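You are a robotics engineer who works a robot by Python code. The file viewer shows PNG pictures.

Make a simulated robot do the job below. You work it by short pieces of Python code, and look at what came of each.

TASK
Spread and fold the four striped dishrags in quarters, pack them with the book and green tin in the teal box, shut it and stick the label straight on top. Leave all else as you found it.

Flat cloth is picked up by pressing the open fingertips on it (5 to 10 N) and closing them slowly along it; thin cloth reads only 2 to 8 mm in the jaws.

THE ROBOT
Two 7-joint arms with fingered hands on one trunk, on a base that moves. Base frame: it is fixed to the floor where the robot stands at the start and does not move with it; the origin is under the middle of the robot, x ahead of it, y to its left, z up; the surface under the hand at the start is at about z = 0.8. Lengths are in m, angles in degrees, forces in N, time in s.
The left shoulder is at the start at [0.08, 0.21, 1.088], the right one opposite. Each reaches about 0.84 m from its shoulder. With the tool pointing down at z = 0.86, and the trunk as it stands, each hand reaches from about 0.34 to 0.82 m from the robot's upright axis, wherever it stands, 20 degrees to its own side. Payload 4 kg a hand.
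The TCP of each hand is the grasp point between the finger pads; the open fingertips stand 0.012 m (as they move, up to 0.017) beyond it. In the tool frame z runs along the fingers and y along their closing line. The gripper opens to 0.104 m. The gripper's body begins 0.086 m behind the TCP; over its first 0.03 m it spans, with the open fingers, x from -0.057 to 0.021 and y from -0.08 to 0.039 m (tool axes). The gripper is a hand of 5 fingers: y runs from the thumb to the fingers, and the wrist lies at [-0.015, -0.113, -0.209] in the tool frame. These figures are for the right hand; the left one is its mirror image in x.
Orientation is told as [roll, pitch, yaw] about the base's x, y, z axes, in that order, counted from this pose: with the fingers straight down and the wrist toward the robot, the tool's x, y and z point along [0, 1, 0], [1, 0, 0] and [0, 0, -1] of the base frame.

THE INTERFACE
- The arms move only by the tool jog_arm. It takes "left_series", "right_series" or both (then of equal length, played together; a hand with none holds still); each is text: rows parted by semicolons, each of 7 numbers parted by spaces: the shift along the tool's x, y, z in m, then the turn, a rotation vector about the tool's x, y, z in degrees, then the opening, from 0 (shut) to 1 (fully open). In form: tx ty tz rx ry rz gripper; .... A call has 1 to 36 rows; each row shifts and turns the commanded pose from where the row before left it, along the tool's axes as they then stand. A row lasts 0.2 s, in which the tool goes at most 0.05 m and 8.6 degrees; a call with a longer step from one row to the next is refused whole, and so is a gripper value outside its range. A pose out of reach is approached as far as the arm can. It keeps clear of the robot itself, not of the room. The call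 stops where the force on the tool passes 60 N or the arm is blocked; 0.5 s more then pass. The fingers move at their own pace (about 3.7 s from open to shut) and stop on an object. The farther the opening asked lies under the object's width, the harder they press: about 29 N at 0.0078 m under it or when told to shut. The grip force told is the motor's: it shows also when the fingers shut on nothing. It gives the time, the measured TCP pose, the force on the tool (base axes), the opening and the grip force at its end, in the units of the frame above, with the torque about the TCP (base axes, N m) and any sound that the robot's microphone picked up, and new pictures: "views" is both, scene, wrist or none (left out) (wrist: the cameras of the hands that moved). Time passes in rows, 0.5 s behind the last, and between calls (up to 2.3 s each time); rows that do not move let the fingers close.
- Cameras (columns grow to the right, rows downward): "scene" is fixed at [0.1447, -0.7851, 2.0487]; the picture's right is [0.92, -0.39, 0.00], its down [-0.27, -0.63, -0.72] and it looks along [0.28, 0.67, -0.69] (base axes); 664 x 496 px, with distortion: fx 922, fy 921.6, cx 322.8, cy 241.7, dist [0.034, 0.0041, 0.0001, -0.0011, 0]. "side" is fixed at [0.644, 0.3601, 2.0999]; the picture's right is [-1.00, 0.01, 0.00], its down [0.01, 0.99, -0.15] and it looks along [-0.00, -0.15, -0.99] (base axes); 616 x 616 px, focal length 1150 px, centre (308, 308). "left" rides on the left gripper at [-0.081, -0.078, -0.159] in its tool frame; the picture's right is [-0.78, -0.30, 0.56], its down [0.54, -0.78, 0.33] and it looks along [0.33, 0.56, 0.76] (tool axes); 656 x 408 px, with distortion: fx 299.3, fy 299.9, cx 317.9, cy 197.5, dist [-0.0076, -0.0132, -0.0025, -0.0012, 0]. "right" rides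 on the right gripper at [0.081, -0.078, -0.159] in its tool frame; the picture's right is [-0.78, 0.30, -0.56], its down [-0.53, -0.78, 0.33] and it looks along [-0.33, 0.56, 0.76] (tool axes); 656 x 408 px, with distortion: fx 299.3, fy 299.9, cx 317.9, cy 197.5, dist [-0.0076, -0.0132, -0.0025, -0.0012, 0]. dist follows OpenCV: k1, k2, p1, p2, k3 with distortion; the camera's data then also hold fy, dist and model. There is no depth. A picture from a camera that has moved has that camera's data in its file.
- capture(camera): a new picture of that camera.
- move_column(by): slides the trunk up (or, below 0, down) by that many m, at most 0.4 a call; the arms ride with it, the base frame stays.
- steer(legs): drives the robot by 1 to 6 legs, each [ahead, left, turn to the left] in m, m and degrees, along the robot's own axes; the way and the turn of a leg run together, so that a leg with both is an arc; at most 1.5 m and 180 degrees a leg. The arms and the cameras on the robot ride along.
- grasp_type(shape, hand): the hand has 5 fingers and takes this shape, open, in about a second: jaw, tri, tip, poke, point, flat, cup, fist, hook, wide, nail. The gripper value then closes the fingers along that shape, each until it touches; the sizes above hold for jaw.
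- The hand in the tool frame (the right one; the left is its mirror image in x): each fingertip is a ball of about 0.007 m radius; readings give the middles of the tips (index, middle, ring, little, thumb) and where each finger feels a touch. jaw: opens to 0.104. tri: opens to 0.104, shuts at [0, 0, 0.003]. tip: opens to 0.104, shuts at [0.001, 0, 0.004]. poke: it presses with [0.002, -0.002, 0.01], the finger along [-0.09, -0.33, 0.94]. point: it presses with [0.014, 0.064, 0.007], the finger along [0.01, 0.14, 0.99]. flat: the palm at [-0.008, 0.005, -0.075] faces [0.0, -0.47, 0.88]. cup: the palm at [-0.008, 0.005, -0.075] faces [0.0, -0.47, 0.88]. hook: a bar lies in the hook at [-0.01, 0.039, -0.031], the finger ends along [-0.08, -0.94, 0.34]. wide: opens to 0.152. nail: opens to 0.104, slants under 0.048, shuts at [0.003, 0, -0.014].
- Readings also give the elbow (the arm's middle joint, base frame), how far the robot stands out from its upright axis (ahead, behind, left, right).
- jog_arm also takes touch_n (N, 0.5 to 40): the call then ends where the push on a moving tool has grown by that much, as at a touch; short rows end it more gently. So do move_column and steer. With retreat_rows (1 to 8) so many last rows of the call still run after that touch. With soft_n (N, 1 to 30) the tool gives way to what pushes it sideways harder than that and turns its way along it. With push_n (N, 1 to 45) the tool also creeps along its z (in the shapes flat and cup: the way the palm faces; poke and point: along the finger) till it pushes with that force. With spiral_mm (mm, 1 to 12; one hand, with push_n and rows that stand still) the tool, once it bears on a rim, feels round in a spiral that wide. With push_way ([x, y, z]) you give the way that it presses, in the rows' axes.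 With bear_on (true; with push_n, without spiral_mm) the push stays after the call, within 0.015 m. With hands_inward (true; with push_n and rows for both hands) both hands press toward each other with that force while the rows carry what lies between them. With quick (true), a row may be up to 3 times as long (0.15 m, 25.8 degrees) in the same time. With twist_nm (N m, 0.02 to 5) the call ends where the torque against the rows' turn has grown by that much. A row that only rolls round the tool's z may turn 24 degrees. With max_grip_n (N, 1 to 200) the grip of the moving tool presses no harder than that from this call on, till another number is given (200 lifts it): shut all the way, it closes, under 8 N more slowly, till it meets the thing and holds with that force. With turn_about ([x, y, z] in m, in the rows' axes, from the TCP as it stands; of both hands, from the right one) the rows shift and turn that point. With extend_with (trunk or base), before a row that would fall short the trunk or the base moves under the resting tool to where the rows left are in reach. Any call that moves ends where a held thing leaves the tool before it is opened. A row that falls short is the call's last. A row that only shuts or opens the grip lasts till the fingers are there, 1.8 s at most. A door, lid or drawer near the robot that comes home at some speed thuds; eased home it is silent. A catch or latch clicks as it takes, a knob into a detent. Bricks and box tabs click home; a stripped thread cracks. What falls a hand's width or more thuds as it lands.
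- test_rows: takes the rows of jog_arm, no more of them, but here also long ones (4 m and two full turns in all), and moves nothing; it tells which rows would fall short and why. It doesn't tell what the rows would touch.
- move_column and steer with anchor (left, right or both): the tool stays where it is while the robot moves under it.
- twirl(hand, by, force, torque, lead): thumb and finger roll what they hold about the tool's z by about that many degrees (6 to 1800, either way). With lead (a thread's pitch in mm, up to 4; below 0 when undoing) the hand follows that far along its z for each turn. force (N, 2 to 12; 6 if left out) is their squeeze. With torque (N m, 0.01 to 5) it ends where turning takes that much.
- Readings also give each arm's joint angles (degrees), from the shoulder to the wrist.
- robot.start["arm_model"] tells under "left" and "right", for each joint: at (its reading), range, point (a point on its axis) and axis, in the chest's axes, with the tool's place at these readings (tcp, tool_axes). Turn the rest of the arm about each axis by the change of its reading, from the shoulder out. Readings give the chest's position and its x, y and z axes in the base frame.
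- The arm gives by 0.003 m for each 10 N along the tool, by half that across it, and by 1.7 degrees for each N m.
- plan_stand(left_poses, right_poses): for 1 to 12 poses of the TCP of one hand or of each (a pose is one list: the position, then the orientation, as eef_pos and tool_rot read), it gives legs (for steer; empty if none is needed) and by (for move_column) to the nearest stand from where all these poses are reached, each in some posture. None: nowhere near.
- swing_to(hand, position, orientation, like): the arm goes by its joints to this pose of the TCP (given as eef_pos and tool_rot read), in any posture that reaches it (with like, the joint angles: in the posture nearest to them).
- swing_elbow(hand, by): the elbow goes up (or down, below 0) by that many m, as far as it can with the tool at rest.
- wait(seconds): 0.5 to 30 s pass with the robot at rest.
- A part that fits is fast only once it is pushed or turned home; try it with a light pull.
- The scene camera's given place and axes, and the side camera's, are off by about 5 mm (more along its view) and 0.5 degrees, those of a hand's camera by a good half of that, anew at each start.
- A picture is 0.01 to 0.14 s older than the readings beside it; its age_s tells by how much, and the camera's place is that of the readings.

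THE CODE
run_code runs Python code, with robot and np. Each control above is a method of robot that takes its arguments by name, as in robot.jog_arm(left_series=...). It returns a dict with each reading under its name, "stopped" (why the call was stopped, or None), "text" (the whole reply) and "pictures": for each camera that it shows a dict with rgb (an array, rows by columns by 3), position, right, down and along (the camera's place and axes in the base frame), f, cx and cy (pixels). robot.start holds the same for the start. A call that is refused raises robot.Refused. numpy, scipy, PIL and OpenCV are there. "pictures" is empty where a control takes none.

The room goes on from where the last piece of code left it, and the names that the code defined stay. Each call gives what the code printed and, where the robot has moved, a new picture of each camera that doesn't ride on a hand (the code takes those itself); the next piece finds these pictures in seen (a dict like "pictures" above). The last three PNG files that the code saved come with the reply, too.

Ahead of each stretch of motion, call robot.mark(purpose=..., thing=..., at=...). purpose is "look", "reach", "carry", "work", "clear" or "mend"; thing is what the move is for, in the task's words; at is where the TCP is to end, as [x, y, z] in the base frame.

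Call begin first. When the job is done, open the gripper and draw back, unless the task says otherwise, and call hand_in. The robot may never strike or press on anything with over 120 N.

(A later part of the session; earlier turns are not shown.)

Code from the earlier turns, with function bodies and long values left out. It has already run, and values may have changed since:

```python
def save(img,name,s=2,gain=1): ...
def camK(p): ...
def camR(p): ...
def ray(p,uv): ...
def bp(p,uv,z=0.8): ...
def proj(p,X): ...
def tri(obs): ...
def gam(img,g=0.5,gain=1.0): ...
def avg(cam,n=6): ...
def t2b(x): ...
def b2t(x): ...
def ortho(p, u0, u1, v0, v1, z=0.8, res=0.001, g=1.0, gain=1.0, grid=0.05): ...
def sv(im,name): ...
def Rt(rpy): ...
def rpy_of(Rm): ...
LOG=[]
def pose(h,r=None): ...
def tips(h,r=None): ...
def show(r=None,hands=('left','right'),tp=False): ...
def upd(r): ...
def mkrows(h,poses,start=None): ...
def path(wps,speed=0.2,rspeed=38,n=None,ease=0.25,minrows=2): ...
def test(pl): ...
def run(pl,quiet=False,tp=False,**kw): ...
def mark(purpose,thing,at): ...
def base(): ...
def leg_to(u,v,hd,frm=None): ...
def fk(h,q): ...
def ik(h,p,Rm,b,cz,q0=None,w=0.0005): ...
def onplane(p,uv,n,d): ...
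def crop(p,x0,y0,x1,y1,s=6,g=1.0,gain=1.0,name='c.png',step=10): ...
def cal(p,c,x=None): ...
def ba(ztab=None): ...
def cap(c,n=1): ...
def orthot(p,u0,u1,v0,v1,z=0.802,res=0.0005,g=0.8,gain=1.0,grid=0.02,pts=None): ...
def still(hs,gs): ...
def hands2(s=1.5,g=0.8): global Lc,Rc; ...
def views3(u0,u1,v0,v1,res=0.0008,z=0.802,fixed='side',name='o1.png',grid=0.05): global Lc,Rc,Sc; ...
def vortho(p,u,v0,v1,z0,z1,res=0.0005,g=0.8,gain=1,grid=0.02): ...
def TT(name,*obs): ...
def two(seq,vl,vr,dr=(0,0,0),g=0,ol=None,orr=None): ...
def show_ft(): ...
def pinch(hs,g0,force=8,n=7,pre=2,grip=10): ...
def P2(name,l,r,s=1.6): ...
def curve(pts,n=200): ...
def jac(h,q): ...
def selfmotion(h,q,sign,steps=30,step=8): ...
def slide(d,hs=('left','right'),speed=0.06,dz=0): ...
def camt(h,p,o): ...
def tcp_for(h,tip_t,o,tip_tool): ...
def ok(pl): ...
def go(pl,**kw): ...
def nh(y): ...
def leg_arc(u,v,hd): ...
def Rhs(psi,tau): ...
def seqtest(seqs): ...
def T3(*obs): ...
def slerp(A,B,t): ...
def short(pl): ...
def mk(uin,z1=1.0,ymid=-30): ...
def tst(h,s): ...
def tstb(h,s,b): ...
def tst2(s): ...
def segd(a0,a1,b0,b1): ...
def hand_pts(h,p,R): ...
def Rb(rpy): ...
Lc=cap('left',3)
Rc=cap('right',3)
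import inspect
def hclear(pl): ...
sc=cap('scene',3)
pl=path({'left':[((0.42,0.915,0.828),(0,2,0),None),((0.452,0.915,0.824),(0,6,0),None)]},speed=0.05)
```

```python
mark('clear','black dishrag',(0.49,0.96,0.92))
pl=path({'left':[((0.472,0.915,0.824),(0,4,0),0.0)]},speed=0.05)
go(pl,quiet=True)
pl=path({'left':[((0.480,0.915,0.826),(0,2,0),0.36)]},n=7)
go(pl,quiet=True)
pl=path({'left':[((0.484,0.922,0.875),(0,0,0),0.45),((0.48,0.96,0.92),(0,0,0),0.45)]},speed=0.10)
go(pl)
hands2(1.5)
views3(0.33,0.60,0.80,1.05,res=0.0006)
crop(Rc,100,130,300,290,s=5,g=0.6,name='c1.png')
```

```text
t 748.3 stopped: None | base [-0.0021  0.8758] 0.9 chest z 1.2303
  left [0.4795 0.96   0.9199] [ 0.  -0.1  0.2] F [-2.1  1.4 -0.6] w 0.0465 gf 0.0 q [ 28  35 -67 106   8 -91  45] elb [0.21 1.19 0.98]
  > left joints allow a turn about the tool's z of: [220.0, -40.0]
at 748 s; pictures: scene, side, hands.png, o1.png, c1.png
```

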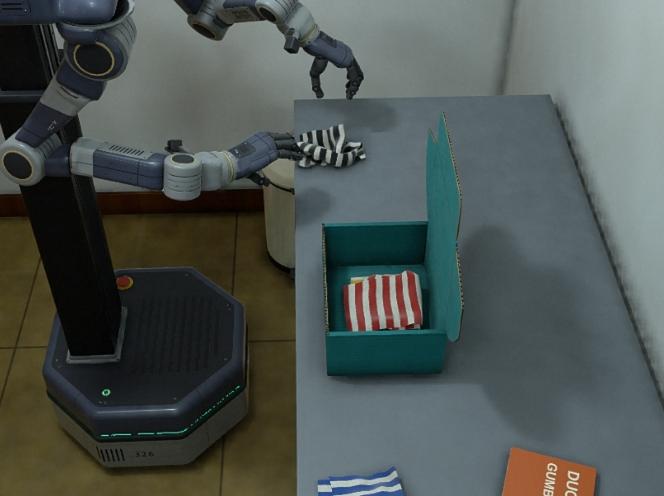

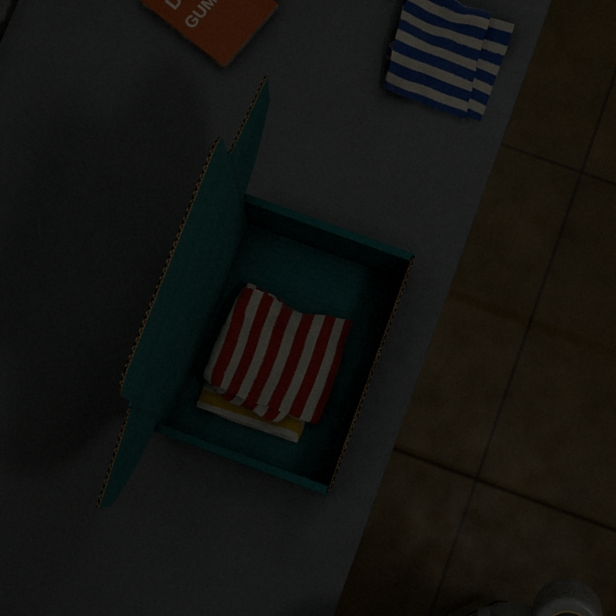

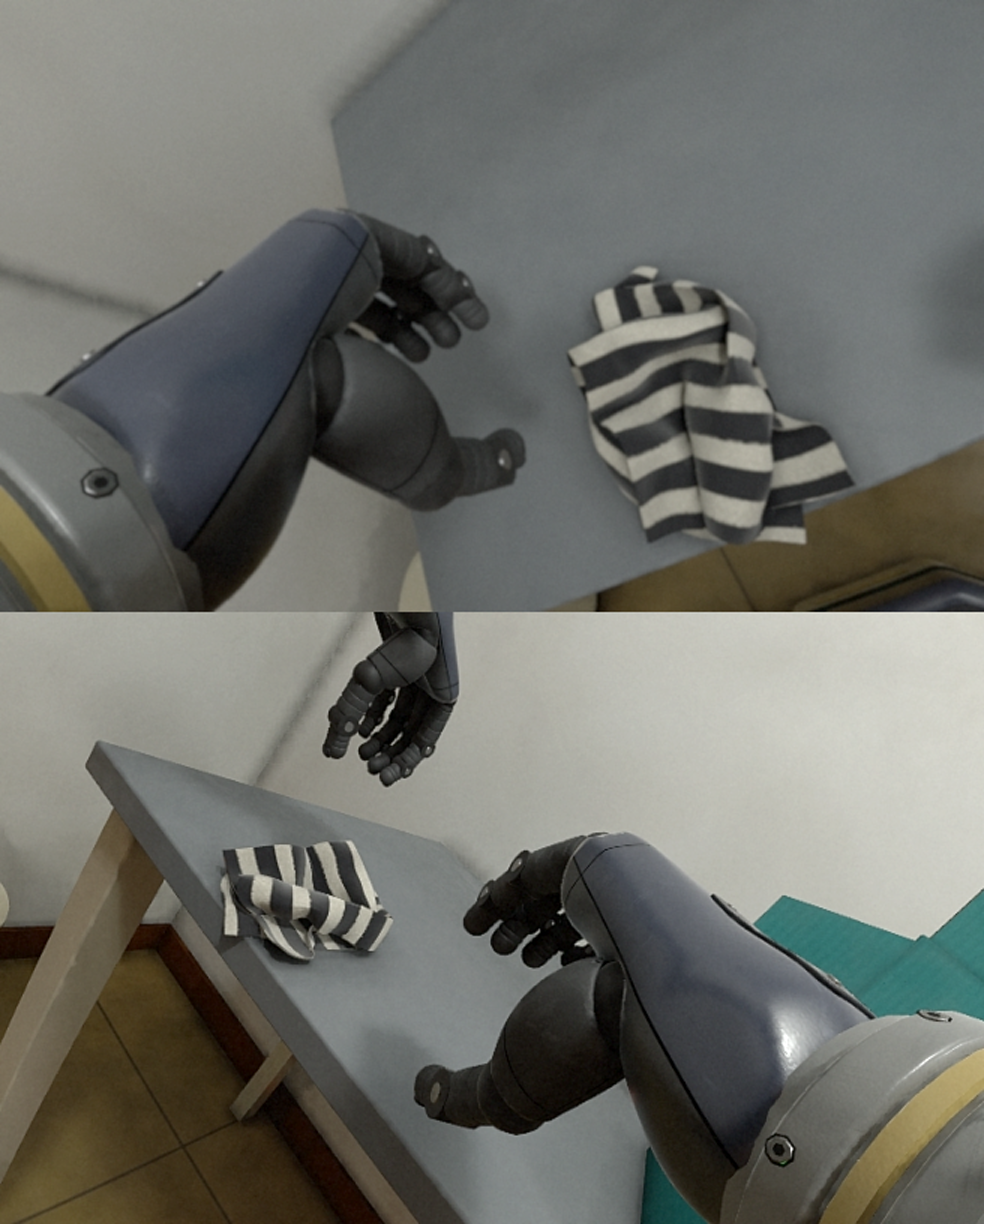

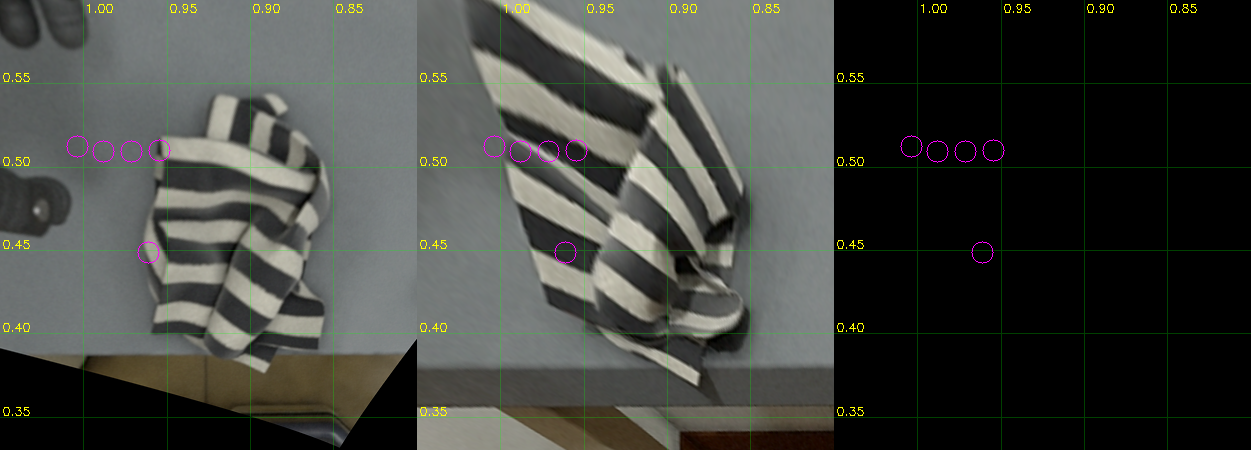

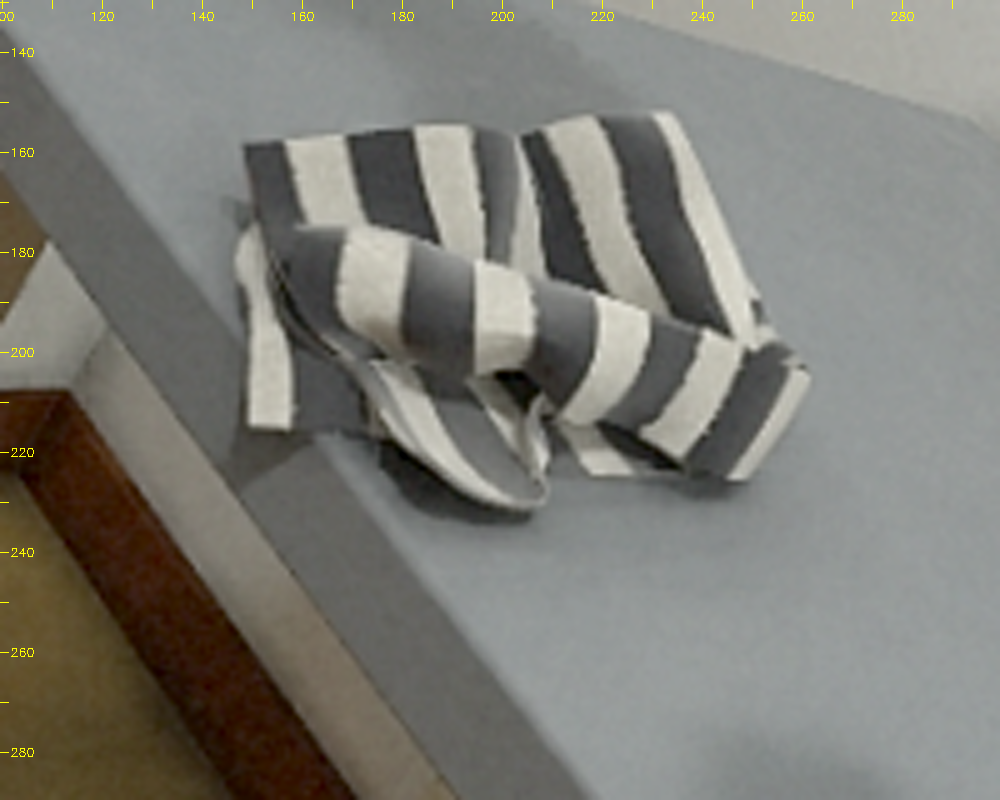

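```python
import linecache
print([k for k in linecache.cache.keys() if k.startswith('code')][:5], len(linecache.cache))
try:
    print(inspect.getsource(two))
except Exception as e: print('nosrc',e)
print(type(LOG),len(LOG))
print(LOG[-1] if not isinstance(LOG[-1],dict) else {k:(v if k!='pictures' and k!='text' else '') for k,v in LOG[-1].items()})
crop(Lc,360,160,590,380,s=5,g=0.7,name='c2.png')
```

```text
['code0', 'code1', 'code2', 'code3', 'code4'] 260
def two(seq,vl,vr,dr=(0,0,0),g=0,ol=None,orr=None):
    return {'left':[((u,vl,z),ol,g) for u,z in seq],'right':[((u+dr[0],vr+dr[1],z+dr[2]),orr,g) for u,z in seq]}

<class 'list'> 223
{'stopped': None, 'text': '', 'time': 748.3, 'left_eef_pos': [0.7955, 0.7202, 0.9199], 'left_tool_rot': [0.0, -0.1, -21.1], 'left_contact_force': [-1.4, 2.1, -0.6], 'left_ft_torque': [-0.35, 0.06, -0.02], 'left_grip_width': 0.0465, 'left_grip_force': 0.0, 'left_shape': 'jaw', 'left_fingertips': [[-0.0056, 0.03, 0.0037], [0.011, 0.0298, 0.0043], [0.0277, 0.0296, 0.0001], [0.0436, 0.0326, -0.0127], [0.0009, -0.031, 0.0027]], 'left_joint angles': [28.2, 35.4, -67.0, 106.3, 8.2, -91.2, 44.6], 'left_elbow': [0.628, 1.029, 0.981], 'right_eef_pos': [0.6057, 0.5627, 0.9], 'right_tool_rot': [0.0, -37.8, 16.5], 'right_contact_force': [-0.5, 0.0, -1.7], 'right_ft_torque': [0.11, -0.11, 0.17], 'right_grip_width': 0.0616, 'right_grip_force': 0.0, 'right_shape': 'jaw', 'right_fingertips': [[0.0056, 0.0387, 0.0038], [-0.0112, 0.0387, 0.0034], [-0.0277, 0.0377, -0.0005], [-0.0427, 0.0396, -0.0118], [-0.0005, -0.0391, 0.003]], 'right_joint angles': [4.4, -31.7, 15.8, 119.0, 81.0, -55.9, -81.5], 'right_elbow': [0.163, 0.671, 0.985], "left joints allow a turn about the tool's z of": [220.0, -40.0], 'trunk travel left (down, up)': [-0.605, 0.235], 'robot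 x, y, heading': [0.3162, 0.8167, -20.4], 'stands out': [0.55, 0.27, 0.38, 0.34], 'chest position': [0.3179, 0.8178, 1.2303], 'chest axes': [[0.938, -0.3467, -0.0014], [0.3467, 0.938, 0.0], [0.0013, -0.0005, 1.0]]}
at 748 s; pictures: c2.png
```

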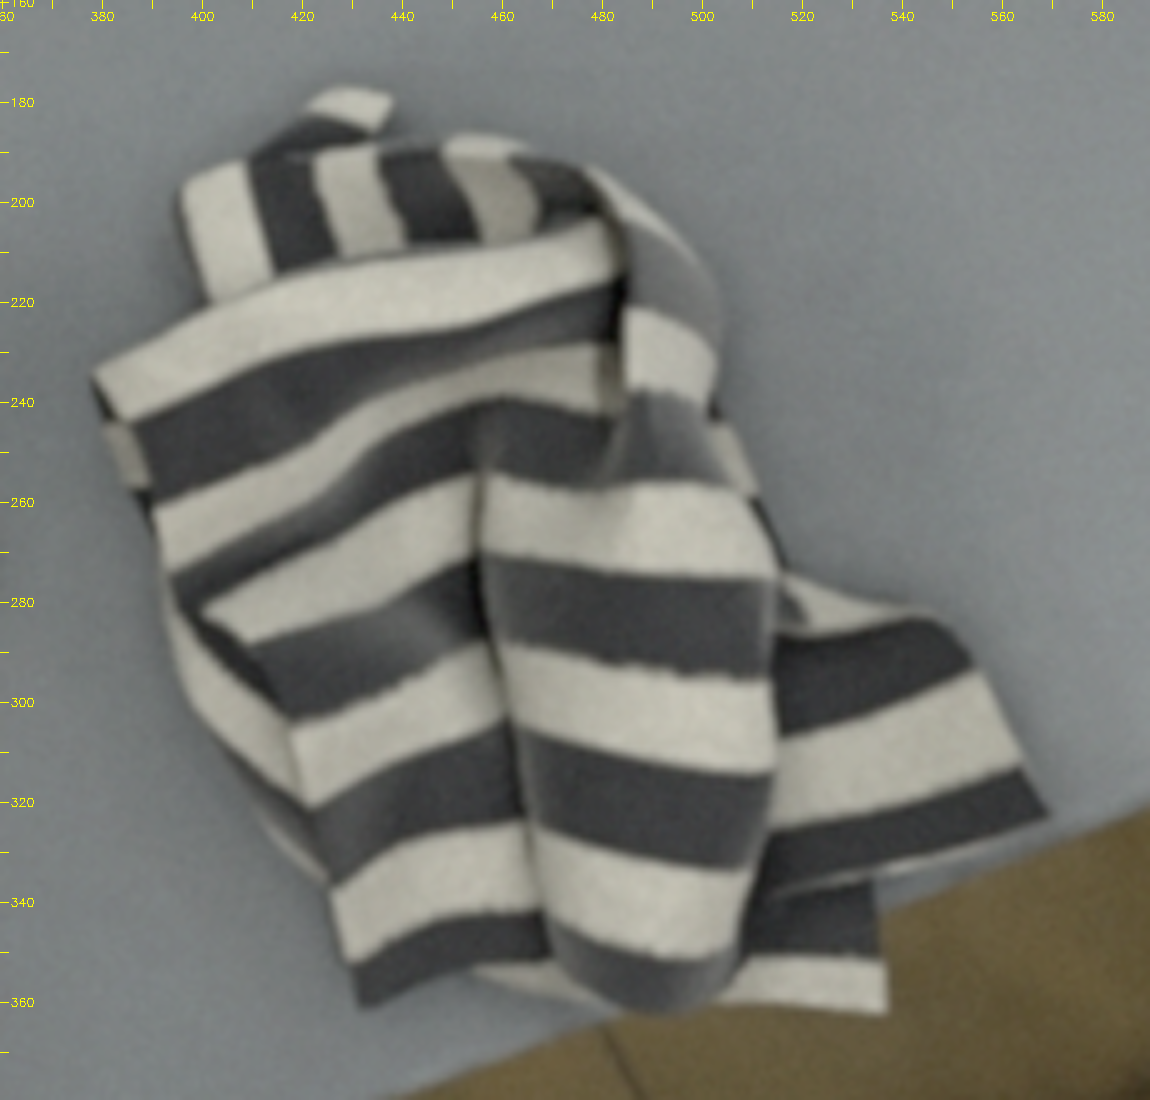

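```python
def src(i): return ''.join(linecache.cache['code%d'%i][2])
ks=sorted(int(k[4:]) for k in linecache.cache if k.startswith('code') and k[4:].isdigit())
print(ks[-1])
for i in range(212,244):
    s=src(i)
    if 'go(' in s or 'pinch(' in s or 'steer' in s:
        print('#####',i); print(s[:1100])
```

```text
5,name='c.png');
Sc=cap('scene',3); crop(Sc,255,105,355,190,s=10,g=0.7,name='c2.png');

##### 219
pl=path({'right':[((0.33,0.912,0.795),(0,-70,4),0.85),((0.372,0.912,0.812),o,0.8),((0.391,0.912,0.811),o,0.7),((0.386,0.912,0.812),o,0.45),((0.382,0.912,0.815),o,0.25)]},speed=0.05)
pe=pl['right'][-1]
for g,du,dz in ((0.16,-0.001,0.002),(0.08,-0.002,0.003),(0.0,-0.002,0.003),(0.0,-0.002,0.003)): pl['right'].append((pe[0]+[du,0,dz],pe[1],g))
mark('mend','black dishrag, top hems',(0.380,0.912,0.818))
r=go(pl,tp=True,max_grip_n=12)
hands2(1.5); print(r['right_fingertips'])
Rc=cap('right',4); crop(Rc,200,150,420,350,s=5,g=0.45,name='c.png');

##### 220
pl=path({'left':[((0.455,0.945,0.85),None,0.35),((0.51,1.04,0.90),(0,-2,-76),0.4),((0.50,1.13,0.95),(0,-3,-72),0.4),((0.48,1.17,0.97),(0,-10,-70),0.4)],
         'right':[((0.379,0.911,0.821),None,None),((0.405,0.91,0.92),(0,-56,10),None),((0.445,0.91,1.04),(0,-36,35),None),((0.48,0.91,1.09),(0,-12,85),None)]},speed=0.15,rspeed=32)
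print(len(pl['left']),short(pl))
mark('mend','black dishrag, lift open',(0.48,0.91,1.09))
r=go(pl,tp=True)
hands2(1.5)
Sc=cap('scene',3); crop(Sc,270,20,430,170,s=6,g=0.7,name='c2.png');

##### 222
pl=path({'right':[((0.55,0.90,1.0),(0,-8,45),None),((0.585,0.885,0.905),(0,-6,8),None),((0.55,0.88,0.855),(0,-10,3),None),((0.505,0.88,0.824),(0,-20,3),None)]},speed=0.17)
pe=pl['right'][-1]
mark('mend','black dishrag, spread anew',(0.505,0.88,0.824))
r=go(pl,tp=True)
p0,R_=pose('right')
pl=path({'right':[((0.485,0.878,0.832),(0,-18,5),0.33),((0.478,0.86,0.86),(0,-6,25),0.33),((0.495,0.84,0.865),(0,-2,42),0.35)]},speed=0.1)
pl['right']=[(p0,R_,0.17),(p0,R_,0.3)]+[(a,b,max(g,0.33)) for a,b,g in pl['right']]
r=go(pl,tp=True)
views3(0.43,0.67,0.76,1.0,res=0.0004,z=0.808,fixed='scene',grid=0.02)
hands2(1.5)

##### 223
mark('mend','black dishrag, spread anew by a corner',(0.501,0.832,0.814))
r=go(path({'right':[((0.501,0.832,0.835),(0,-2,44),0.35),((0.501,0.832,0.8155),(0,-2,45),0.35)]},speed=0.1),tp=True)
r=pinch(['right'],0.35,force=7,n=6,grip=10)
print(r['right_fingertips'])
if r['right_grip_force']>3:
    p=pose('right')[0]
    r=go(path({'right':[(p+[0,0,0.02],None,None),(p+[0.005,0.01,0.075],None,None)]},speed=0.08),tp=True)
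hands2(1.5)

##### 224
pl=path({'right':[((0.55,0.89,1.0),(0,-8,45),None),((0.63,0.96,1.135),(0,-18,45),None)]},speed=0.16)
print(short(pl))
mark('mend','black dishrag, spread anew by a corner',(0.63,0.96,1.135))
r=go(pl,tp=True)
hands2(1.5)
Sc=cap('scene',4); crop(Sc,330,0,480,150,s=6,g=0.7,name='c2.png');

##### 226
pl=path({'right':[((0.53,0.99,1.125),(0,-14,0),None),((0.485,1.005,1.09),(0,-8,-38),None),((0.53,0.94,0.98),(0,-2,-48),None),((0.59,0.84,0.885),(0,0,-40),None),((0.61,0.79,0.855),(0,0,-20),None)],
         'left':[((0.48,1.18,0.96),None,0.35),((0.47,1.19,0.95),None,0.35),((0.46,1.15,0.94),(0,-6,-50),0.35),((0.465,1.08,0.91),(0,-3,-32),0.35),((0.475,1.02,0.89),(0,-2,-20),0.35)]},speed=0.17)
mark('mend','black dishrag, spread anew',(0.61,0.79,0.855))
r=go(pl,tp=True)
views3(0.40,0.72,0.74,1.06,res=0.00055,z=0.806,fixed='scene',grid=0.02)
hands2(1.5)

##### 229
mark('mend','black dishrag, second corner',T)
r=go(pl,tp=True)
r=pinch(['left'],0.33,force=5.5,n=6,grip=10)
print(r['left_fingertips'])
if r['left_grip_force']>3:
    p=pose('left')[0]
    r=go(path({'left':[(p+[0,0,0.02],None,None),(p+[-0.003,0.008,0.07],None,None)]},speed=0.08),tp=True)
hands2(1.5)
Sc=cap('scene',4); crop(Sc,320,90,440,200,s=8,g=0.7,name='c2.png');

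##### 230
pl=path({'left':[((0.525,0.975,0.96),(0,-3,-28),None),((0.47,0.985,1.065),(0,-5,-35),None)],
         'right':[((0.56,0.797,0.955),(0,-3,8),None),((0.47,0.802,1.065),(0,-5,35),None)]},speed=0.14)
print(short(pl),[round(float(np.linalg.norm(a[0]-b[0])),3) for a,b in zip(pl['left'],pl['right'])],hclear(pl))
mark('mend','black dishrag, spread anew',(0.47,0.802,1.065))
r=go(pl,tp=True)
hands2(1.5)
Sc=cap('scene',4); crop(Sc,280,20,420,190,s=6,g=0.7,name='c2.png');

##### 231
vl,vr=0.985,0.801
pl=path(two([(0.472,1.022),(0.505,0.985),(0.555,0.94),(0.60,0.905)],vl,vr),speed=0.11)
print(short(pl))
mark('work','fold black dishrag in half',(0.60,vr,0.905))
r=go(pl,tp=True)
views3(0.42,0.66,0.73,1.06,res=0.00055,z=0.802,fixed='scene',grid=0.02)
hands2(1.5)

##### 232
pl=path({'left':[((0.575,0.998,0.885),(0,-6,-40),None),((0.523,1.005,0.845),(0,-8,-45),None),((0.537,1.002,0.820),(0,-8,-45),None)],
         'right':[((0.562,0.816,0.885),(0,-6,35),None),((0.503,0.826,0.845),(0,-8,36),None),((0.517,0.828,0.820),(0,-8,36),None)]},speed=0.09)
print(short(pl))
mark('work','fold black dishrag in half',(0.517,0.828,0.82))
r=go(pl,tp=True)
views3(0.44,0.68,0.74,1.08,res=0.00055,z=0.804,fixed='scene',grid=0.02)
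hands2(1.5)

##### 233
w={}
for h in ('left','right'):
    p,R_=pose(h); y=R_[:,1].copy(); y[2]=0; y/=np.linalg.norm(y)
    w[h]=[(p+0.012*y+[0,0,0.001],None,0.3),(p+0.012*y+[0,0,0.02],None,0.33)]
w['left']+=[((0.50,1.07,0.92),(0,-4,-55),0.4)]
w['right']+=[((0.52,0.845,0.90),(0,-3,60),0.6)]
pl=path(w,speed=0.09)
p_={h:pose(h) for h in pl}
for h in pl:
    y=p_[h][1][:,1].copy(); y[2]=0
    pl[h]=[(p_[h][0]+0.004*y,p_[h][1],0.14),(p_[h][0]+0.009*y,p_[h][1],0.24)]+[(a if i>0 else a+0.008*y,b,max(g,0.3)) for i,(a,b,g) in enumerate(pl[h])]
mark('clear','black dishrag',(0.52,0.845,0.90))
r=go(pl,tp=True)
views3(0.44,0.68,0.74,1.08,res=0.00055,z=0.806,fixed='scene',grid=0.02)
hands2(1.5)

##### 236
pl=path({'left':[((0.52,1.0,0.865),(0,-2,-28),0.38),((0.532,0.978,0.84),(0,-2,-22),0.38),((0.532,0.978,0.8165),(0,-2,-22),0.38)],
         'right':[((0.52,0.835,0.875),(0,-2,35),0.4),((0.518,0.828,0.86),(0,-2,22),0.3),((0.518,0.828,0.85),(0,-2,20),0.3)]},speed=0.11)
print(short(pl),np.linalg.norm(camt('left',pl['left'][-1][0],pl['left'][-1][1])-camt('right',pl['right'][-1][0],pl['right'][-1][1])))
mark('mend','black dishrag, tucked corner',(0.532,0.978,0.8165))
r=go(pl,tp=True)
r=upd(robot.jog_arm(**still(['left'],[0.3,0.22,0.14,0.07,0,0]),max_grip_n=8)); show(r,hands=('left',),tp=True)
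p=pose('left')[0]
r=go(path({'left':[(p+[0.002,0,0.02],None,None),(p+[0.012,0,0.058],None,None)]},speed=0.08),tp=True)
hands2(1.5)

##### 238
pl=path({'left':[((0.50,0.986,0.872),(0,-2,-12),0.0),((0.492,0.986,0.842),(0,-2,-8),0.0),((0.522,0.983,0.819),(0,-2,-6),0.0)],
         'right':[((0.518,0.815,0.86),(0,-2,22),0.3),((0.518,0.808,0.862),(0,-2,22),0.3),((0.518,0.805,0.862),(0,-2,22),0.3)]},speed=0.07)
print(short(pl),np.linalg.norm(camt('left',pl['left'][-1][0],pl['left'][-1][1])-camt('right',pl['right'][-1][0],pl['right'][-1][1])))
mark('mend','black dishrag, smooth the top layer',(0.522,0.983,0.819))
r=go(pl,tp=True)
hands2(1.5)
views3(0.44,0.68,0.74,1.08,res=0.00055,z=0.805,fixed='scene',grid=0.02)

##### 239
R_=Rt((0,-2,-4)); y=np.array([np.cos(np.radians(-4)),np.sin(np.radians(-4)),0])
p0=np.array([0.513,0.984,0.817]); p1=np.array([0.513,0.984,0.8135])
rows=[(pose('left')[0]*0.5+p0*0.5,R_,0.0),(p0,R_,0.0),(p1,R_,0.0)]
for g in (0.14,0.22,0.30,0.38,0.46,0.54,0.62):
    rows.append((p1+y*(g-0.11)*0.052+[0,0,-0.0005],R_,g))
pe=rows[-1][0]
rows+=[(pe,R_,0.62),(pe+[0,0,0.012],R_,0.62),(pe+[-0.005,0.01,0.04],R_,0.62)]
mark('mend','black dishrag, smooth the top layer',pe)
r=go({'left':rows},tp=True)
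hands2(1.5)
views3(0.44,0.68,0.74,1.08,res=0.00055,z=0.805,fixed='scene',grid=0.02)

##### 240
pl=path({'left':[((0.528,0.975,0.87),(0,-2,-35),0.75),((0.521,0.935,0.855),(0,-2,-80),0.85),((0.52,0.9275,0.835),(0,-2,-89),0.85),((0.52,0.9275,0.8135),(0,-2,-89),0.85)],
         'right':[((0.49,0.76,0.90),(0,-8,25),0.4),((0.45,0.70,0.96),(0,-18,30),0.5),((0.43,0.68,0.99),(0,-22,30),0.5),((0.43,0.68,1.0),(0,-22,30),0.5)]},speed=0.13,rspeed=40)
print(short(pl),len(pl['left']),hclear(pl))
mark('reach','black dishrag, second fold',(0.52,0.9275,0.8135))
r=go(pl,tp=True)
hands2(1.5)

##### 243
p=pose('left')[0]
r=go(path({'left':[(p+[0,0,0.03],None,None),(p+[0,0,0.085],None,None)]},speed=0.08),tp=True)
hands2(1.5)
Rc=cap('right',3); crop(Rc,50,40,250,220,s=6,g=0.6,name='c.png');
at 748 s; pictures: none, as the robot has not moved
```

```python
Lc=cap('left',4); Rc=cap('right',4)
TT('A',(Rc,(173,203)),(Lc,(569,323)))
TT('B',(Rc,(149,215)),(Lc,(537,362)))
TT('nearfold',(Rc,(148,158.5)),(Lc,(432,361)))
TT('center',(Rc,(233,152)),(Lc,(378,234)))
TT('Ahump',(Rc,(207,230)),(Lc,(545,283)))
TT('rolltop',(Rc,(155,178)),(Lc,(490,362)))
crop(Rc,135,145,235,245,s=10,g=0.6,name='c1.png')
sc=cap('scene',4)
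crop(sc,285,110,375,180,s=11,g=0.7,name='c3.png')
```

```text
A [0.385  0.8687 0.8221] [[10.1, 5.0], [-4.8, 14.5]]
B [0.3765 0.8908 0.7936] [[-1.2, -0.7], [0.6, -1.6]]
nearfold [0.401  0.9547 0.814 ] [[-1.0, -0.8], [0.6, -1.5]]
center [0.4968 0.9405 0.8513] [[-0.1, -0.1], [0.1, -0.1]]
Ahump [0.4194 0.8567 0.8016] [[-0.7, -0.3], [0.4, -0.9]]
rolltop [0.3869 0.9171 0.8169] [[-0.1, -0.1], [0.1, -0.2]]
at 748 s; pictures: c1.png, c3.png
```

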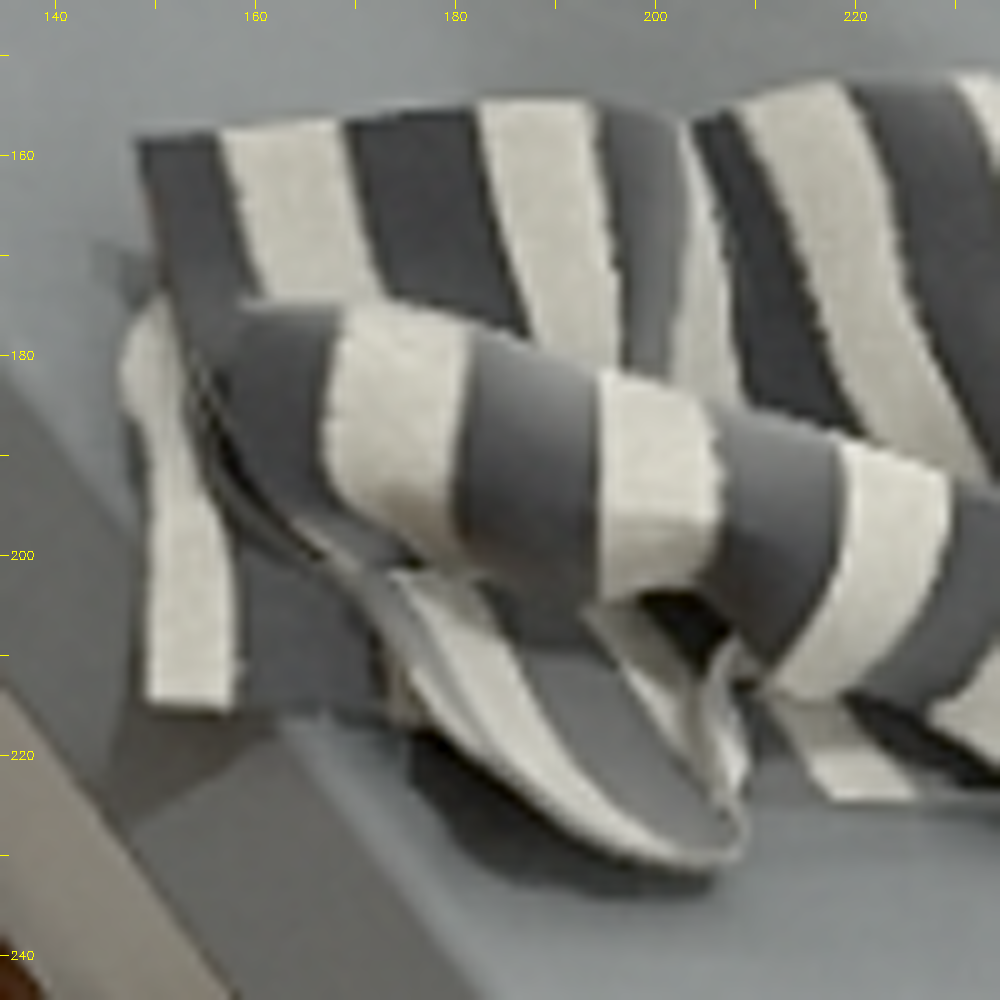

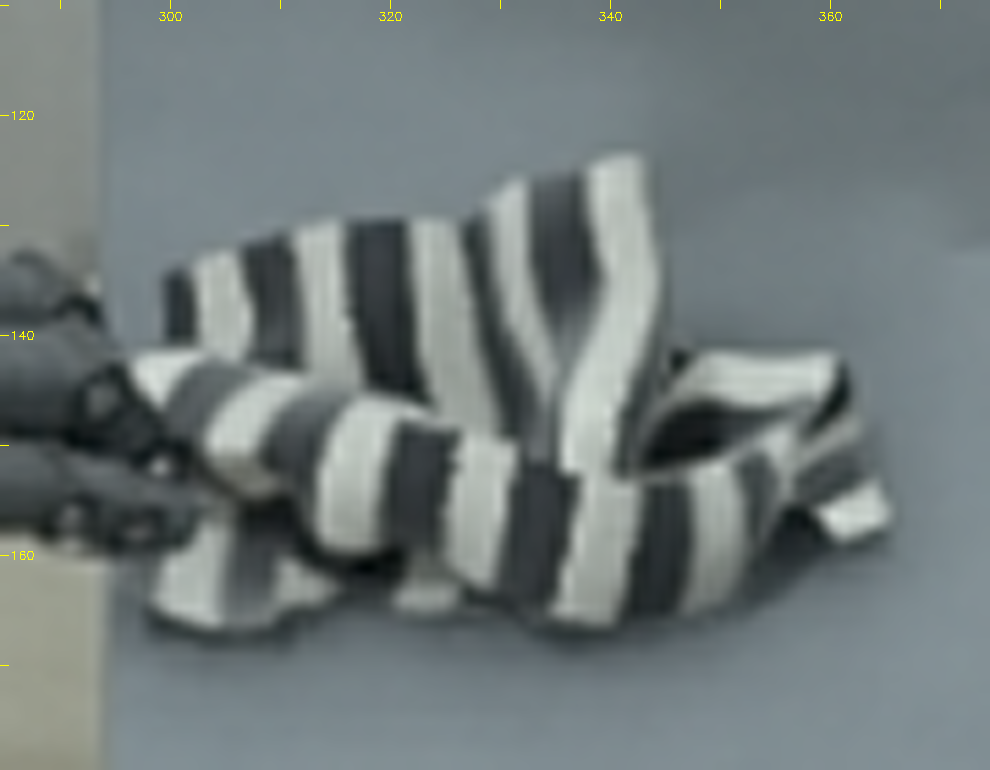

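```python
def tcp_idx(tip,o,g,h='right'):
    R_=Rt(o); sx=1 if h=='right' else -1
    return np.array(tip)-R_@np.array([0.006*sx,0.007+0.052*g,0.004])
o=(0,-50,6)
T1=tcp_idx((0.416,0.872,0.826),o,0.5); T2=tcp_idx((0.416,0.872,0.8085),o,0.5)
print(T1,T2)
pl=path({'right':[((0.355,0.82,0.855),(0,-46,18),0.55),((0.378,0.858,0.82),o,0.5),(T1,o,0.5)]},speed=0.11)
print(ok(pl),short(pl),hclear(pl))
if ok(pl):
    mark('mend','black dishrag, free corner',T2)
    go(pl,tp=True)
    hands2(1.5)
```

```text
[0.3925 0.8635 0.8033] [0.3925 0.8635 0.7858]
right hand would fall short: row 7, 8 (row 7: the arm would meet the robot's body; short by 0.019 m and 5.0 degrees; another posture of the arm reaches the last pose; with extend_with the robot looks for a place from which the rows are in reach)
right fingertips at the last pose, as now bent (base frame): [[0.707, 0.661, 0.829], [0.703, 0.645, 0.829], [0.696, 0.629, 0.832], [0.684, 0.618, 0.841], [0.657, 0.668, 0.771]]
False right hand would fall short: row 7, 8 (row 7: the arm would meet the robot's body; short by 0.019 m and 5.0 degrees; another posture of the arm reaches the last pose; wit [0.21, 0.21, 0.2, 0.2, 0.2, 0.2, 0.19, 0.18, 0.17, 0.17, 0.17]
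right hand would fall short: row 7, 8 (row 7: the arm would meet the robot's body; short by 0.019 m and 5.0 degrees; another posture of the arm reaches the last pose; with extend_with the robot looks for a place from which the rows are in reach)
right fingertips at the last pose, as now bent (base frame): [[0.707, 0.661, 0.829], [0.703, 0.645, 0.829], [0.696, 0.629, 0.832], [0.684, 0.618, 0.841], [0.657, 0.668, 0.771]]
at 748 s; pictures: scene, side
```

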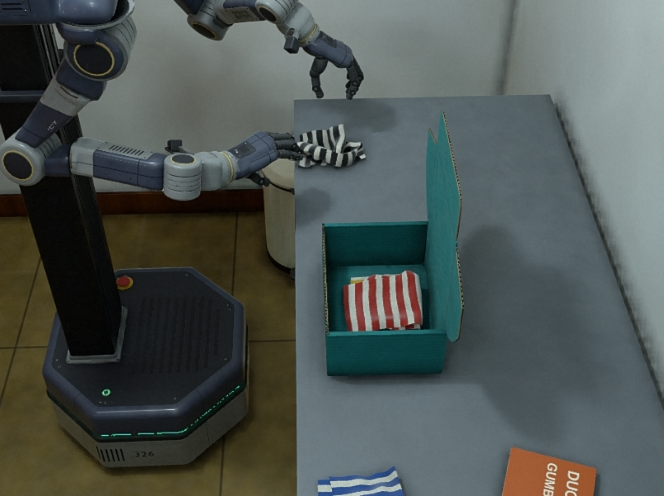

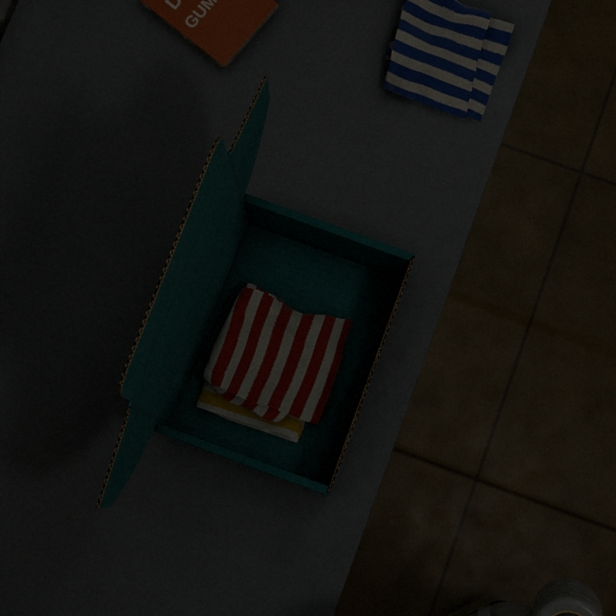

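```python
for o in [(0,-50,20),(0,-45,25),(0,-50,30),(0,-42,15)]:
    T1=tcp_idx((0.414,0.873,0.826),o,0.5); T2=tcp_idx((0.414,0.873,0.8085),o,0.5); T3=tcp_idx((0.386,0.873,0.809),o,0.0)
    pl=path({'right':[((0.365,0.81,0.86),(0,-44,30),0.55),(T1+[-0.008,-0.004,0.012],o,0.5),(T1,o,0.5),(T2,o,0.5),(T3,o,0.0),((0.39,0.86,0.9),(0,-45,o[2]),0),((0.45,0.86,1.05),(0,-30,35),0)]},speed=0.15)
    th=T2+Rt(o)@np.array([0,-0.034,0.002]); th3=T3+Rt(o)@np.array([0,-0.008,0.003])
    print(o,len(pl['right']),short(pl)[:200],np.round(th,3),np.round(th3,3))
```

```text
(0, -50, 20) 21 right hand would fall short: row 18, 19, 20, 21 (row 18: joint 1, 5 at its end (1 is at the shoulder); short by 0.023 m and 4.0 degrees; another posture of the arm reache [0.374 0.852 0.758] [0.378 0.864 0.798]
(0, -45, 25) 21 right hand would fall short: row 18, 19, 20, 21 (row 18: joint 1, 5 at its end (1 is at the shoulder); short by 0.022 m and 3.0 degrees; another posture of the arm reache [0.372 0.847 0.763] [0.378 0.863 0.799]
(0, -50, 30) 21 every row is in reach [0.378 0.846 0.758] [0.38  0.863 0.798]
(0, -42, 15) 21 right hand would fall short: row 9, 17, 18, 19, 20, 21 (row 9: the arm would meet the robot's body; short by 0.009 m and 0.0 degrees; another posture of the arm reaches t [0.366 0.854 0.765] [0.376 0.864 0.8  ]
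at 748 s; pictures: scene, side
```

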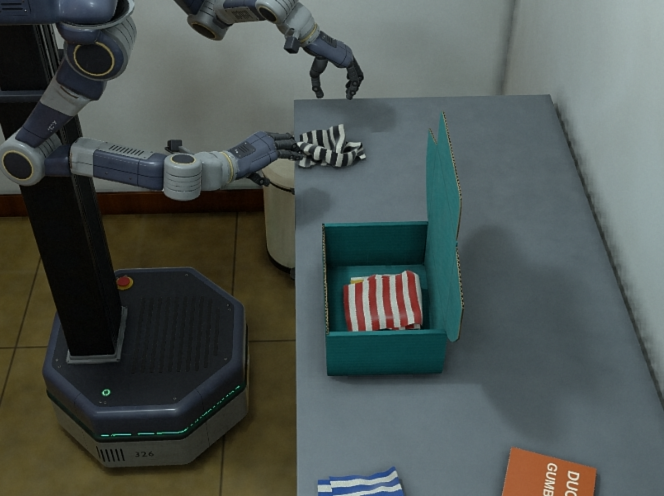

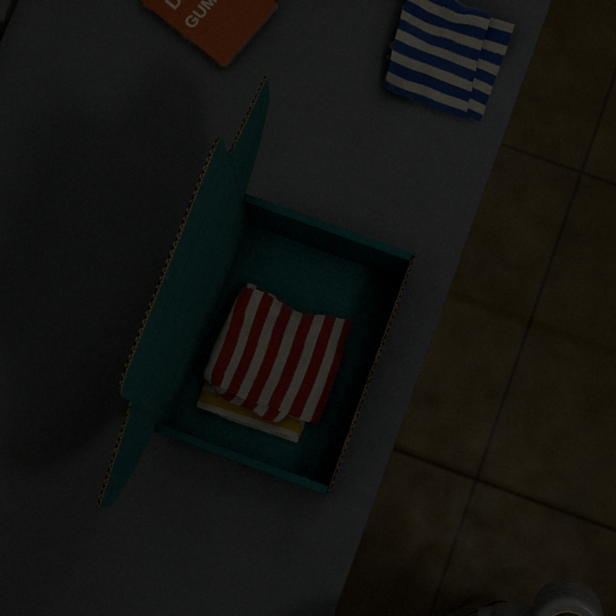

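```python
o=(0,-48,28)
T1=tcp_idx((0.413,0.872,0.832),o,0.5); T2=tcp_idx((0.413,0.872,0.8085),o,0.5)
pl=path({'right':[((0.365,0.81,0.86),(0,-44,32),0.55),(T1+[-0.008,-0.004,0.012],o,0.5),(T1,o,0.5)]},speed=0.11)
if ok(pl):
    mark('mend','black dishrag, free corner',T2)
    go(pl,tp=True)
    hands2(1.5)
    crop(Rc,200,110,420,330,s=4.5,g=0.6,name='c1.png')
```

```text
t 750.7 stopped: None | base [-0.0021  0.8758] 0.9 chest z 1.2303
  right [0.3933 0.8554 0.8096] [  0.  -47.8  28.3] F [-0.1 -0.5 -1.5] w 0.0529 gf 0.1 q [  25  -32  -22   92  112  -34 -133] elb [-0.08  0.73  0.98]
    tips [[0.4123, 0.8728, 0.8314], [0.4218, 0.8574, 0.8315], [0.4264, 0.8426, 0.8354], [0.427, 0.825, 0.8445], [0.3746, 0.8451, 0.7812]]
  > right joints allow a turn about the tool's z of: [0.0, -180.0]
at 751 s; pictures: scene, side, hands.png, c1.png
```

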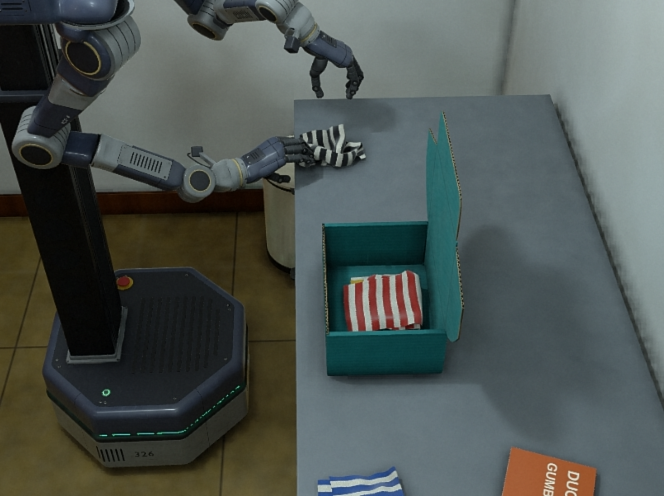

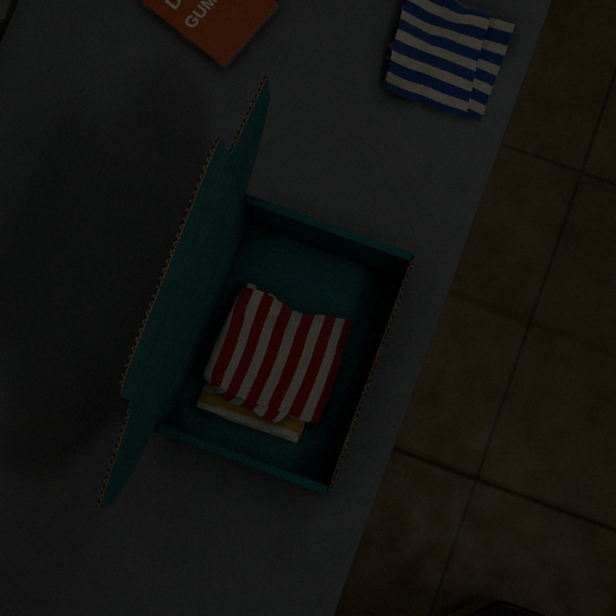

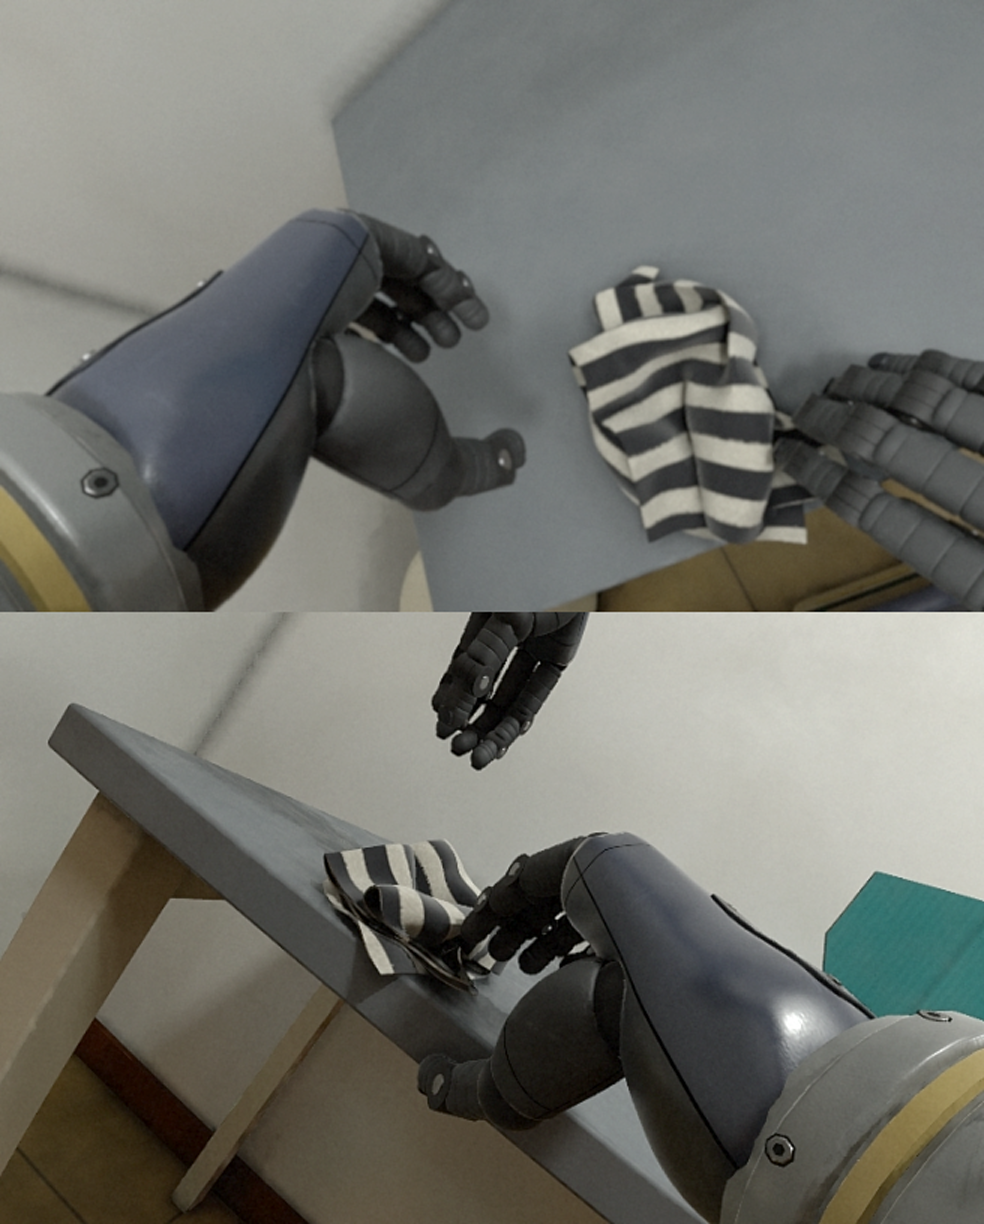

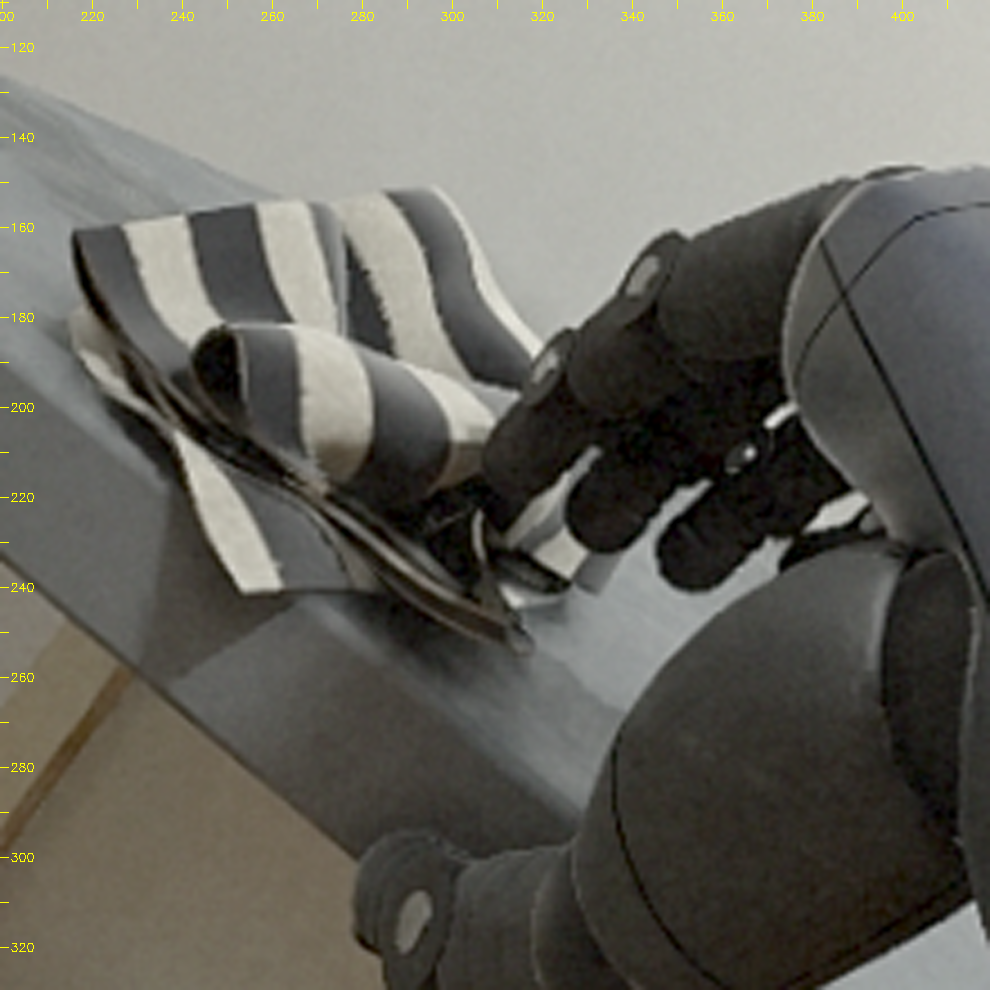

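```python
T2=tcp_idx((0.413,0.871,0.8088),o,0.5)
r=go(path({'right':[(T2,o,0.5)]},speed=0.05),tp=True)
p,R_=pose('right')
pw=(R_.T@np.array([0,0,-1.0])).tolist()
T3=tcp_idx((0.392,0.871,0.8088),o,0.5); T3[2]=p[2]
pl=path({'right':[(T3,None,0.5)]},n=7)
pl['right']=[(p,R_,0.5)]*2+pl['right']
r=go(pl,tp=True,push_n=3,push_way=pw)
hands2(1.5)
crop(Rc,200,110,420,330,s=4.5,g=0.6,name='c1.png')
```

```text
t 751.7 stopped: None | base [-0.0021  0.8758] 0.9 chest z 1.2303
  right [0.3937 0.8535 0.7871] [ -0.4 -48.2  28.1] F [-1.4  0.5 -0.8] w 0.0529 gf 0.0 q [  29  -31  -23   87  115  -38 -138] elb [-0.07  0.74  0.98]
    tips [[0.4127, 0.8707, 0.8091], [0.422, 0.8553, 0.8093], [0.4264, 0.8405, 0.8132], [0.4268, 0.8229, 0.8223], [0.3751, 0.8433, 0.7586]]
  > right joints allow a turn about the tool's z of: [0.0, -180.0]
t 754.1 stopped: None | base [-0.0021  0.8758] 0.9 chest z 1.2299
  right [0.3737 0.8539 0.7851] [ -0.4 -48.7  28.1] F [0.7 0.9 4.4] w 0.0532 gf 0.0 q [  27  -33  -20   87  118  -40 -142] elb [-0.08  0.74  0.99]
    tips [[0.3934, 0.8724, 0.8083], [0.4004, 0.8552, 0.8073], [0.4061, 0.8407, 0.8114], [0.4065, 0.8231, 0.8205], [0.3554, 0.8445, 0.758]]
  > right joints allow a turn about the tool's z of: [0.0, -180.0]
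  off goal right [ 0.001  -0.0001 -0.002 ]
at 754 s; pictures: scene, side, hands.png, c1.png
```

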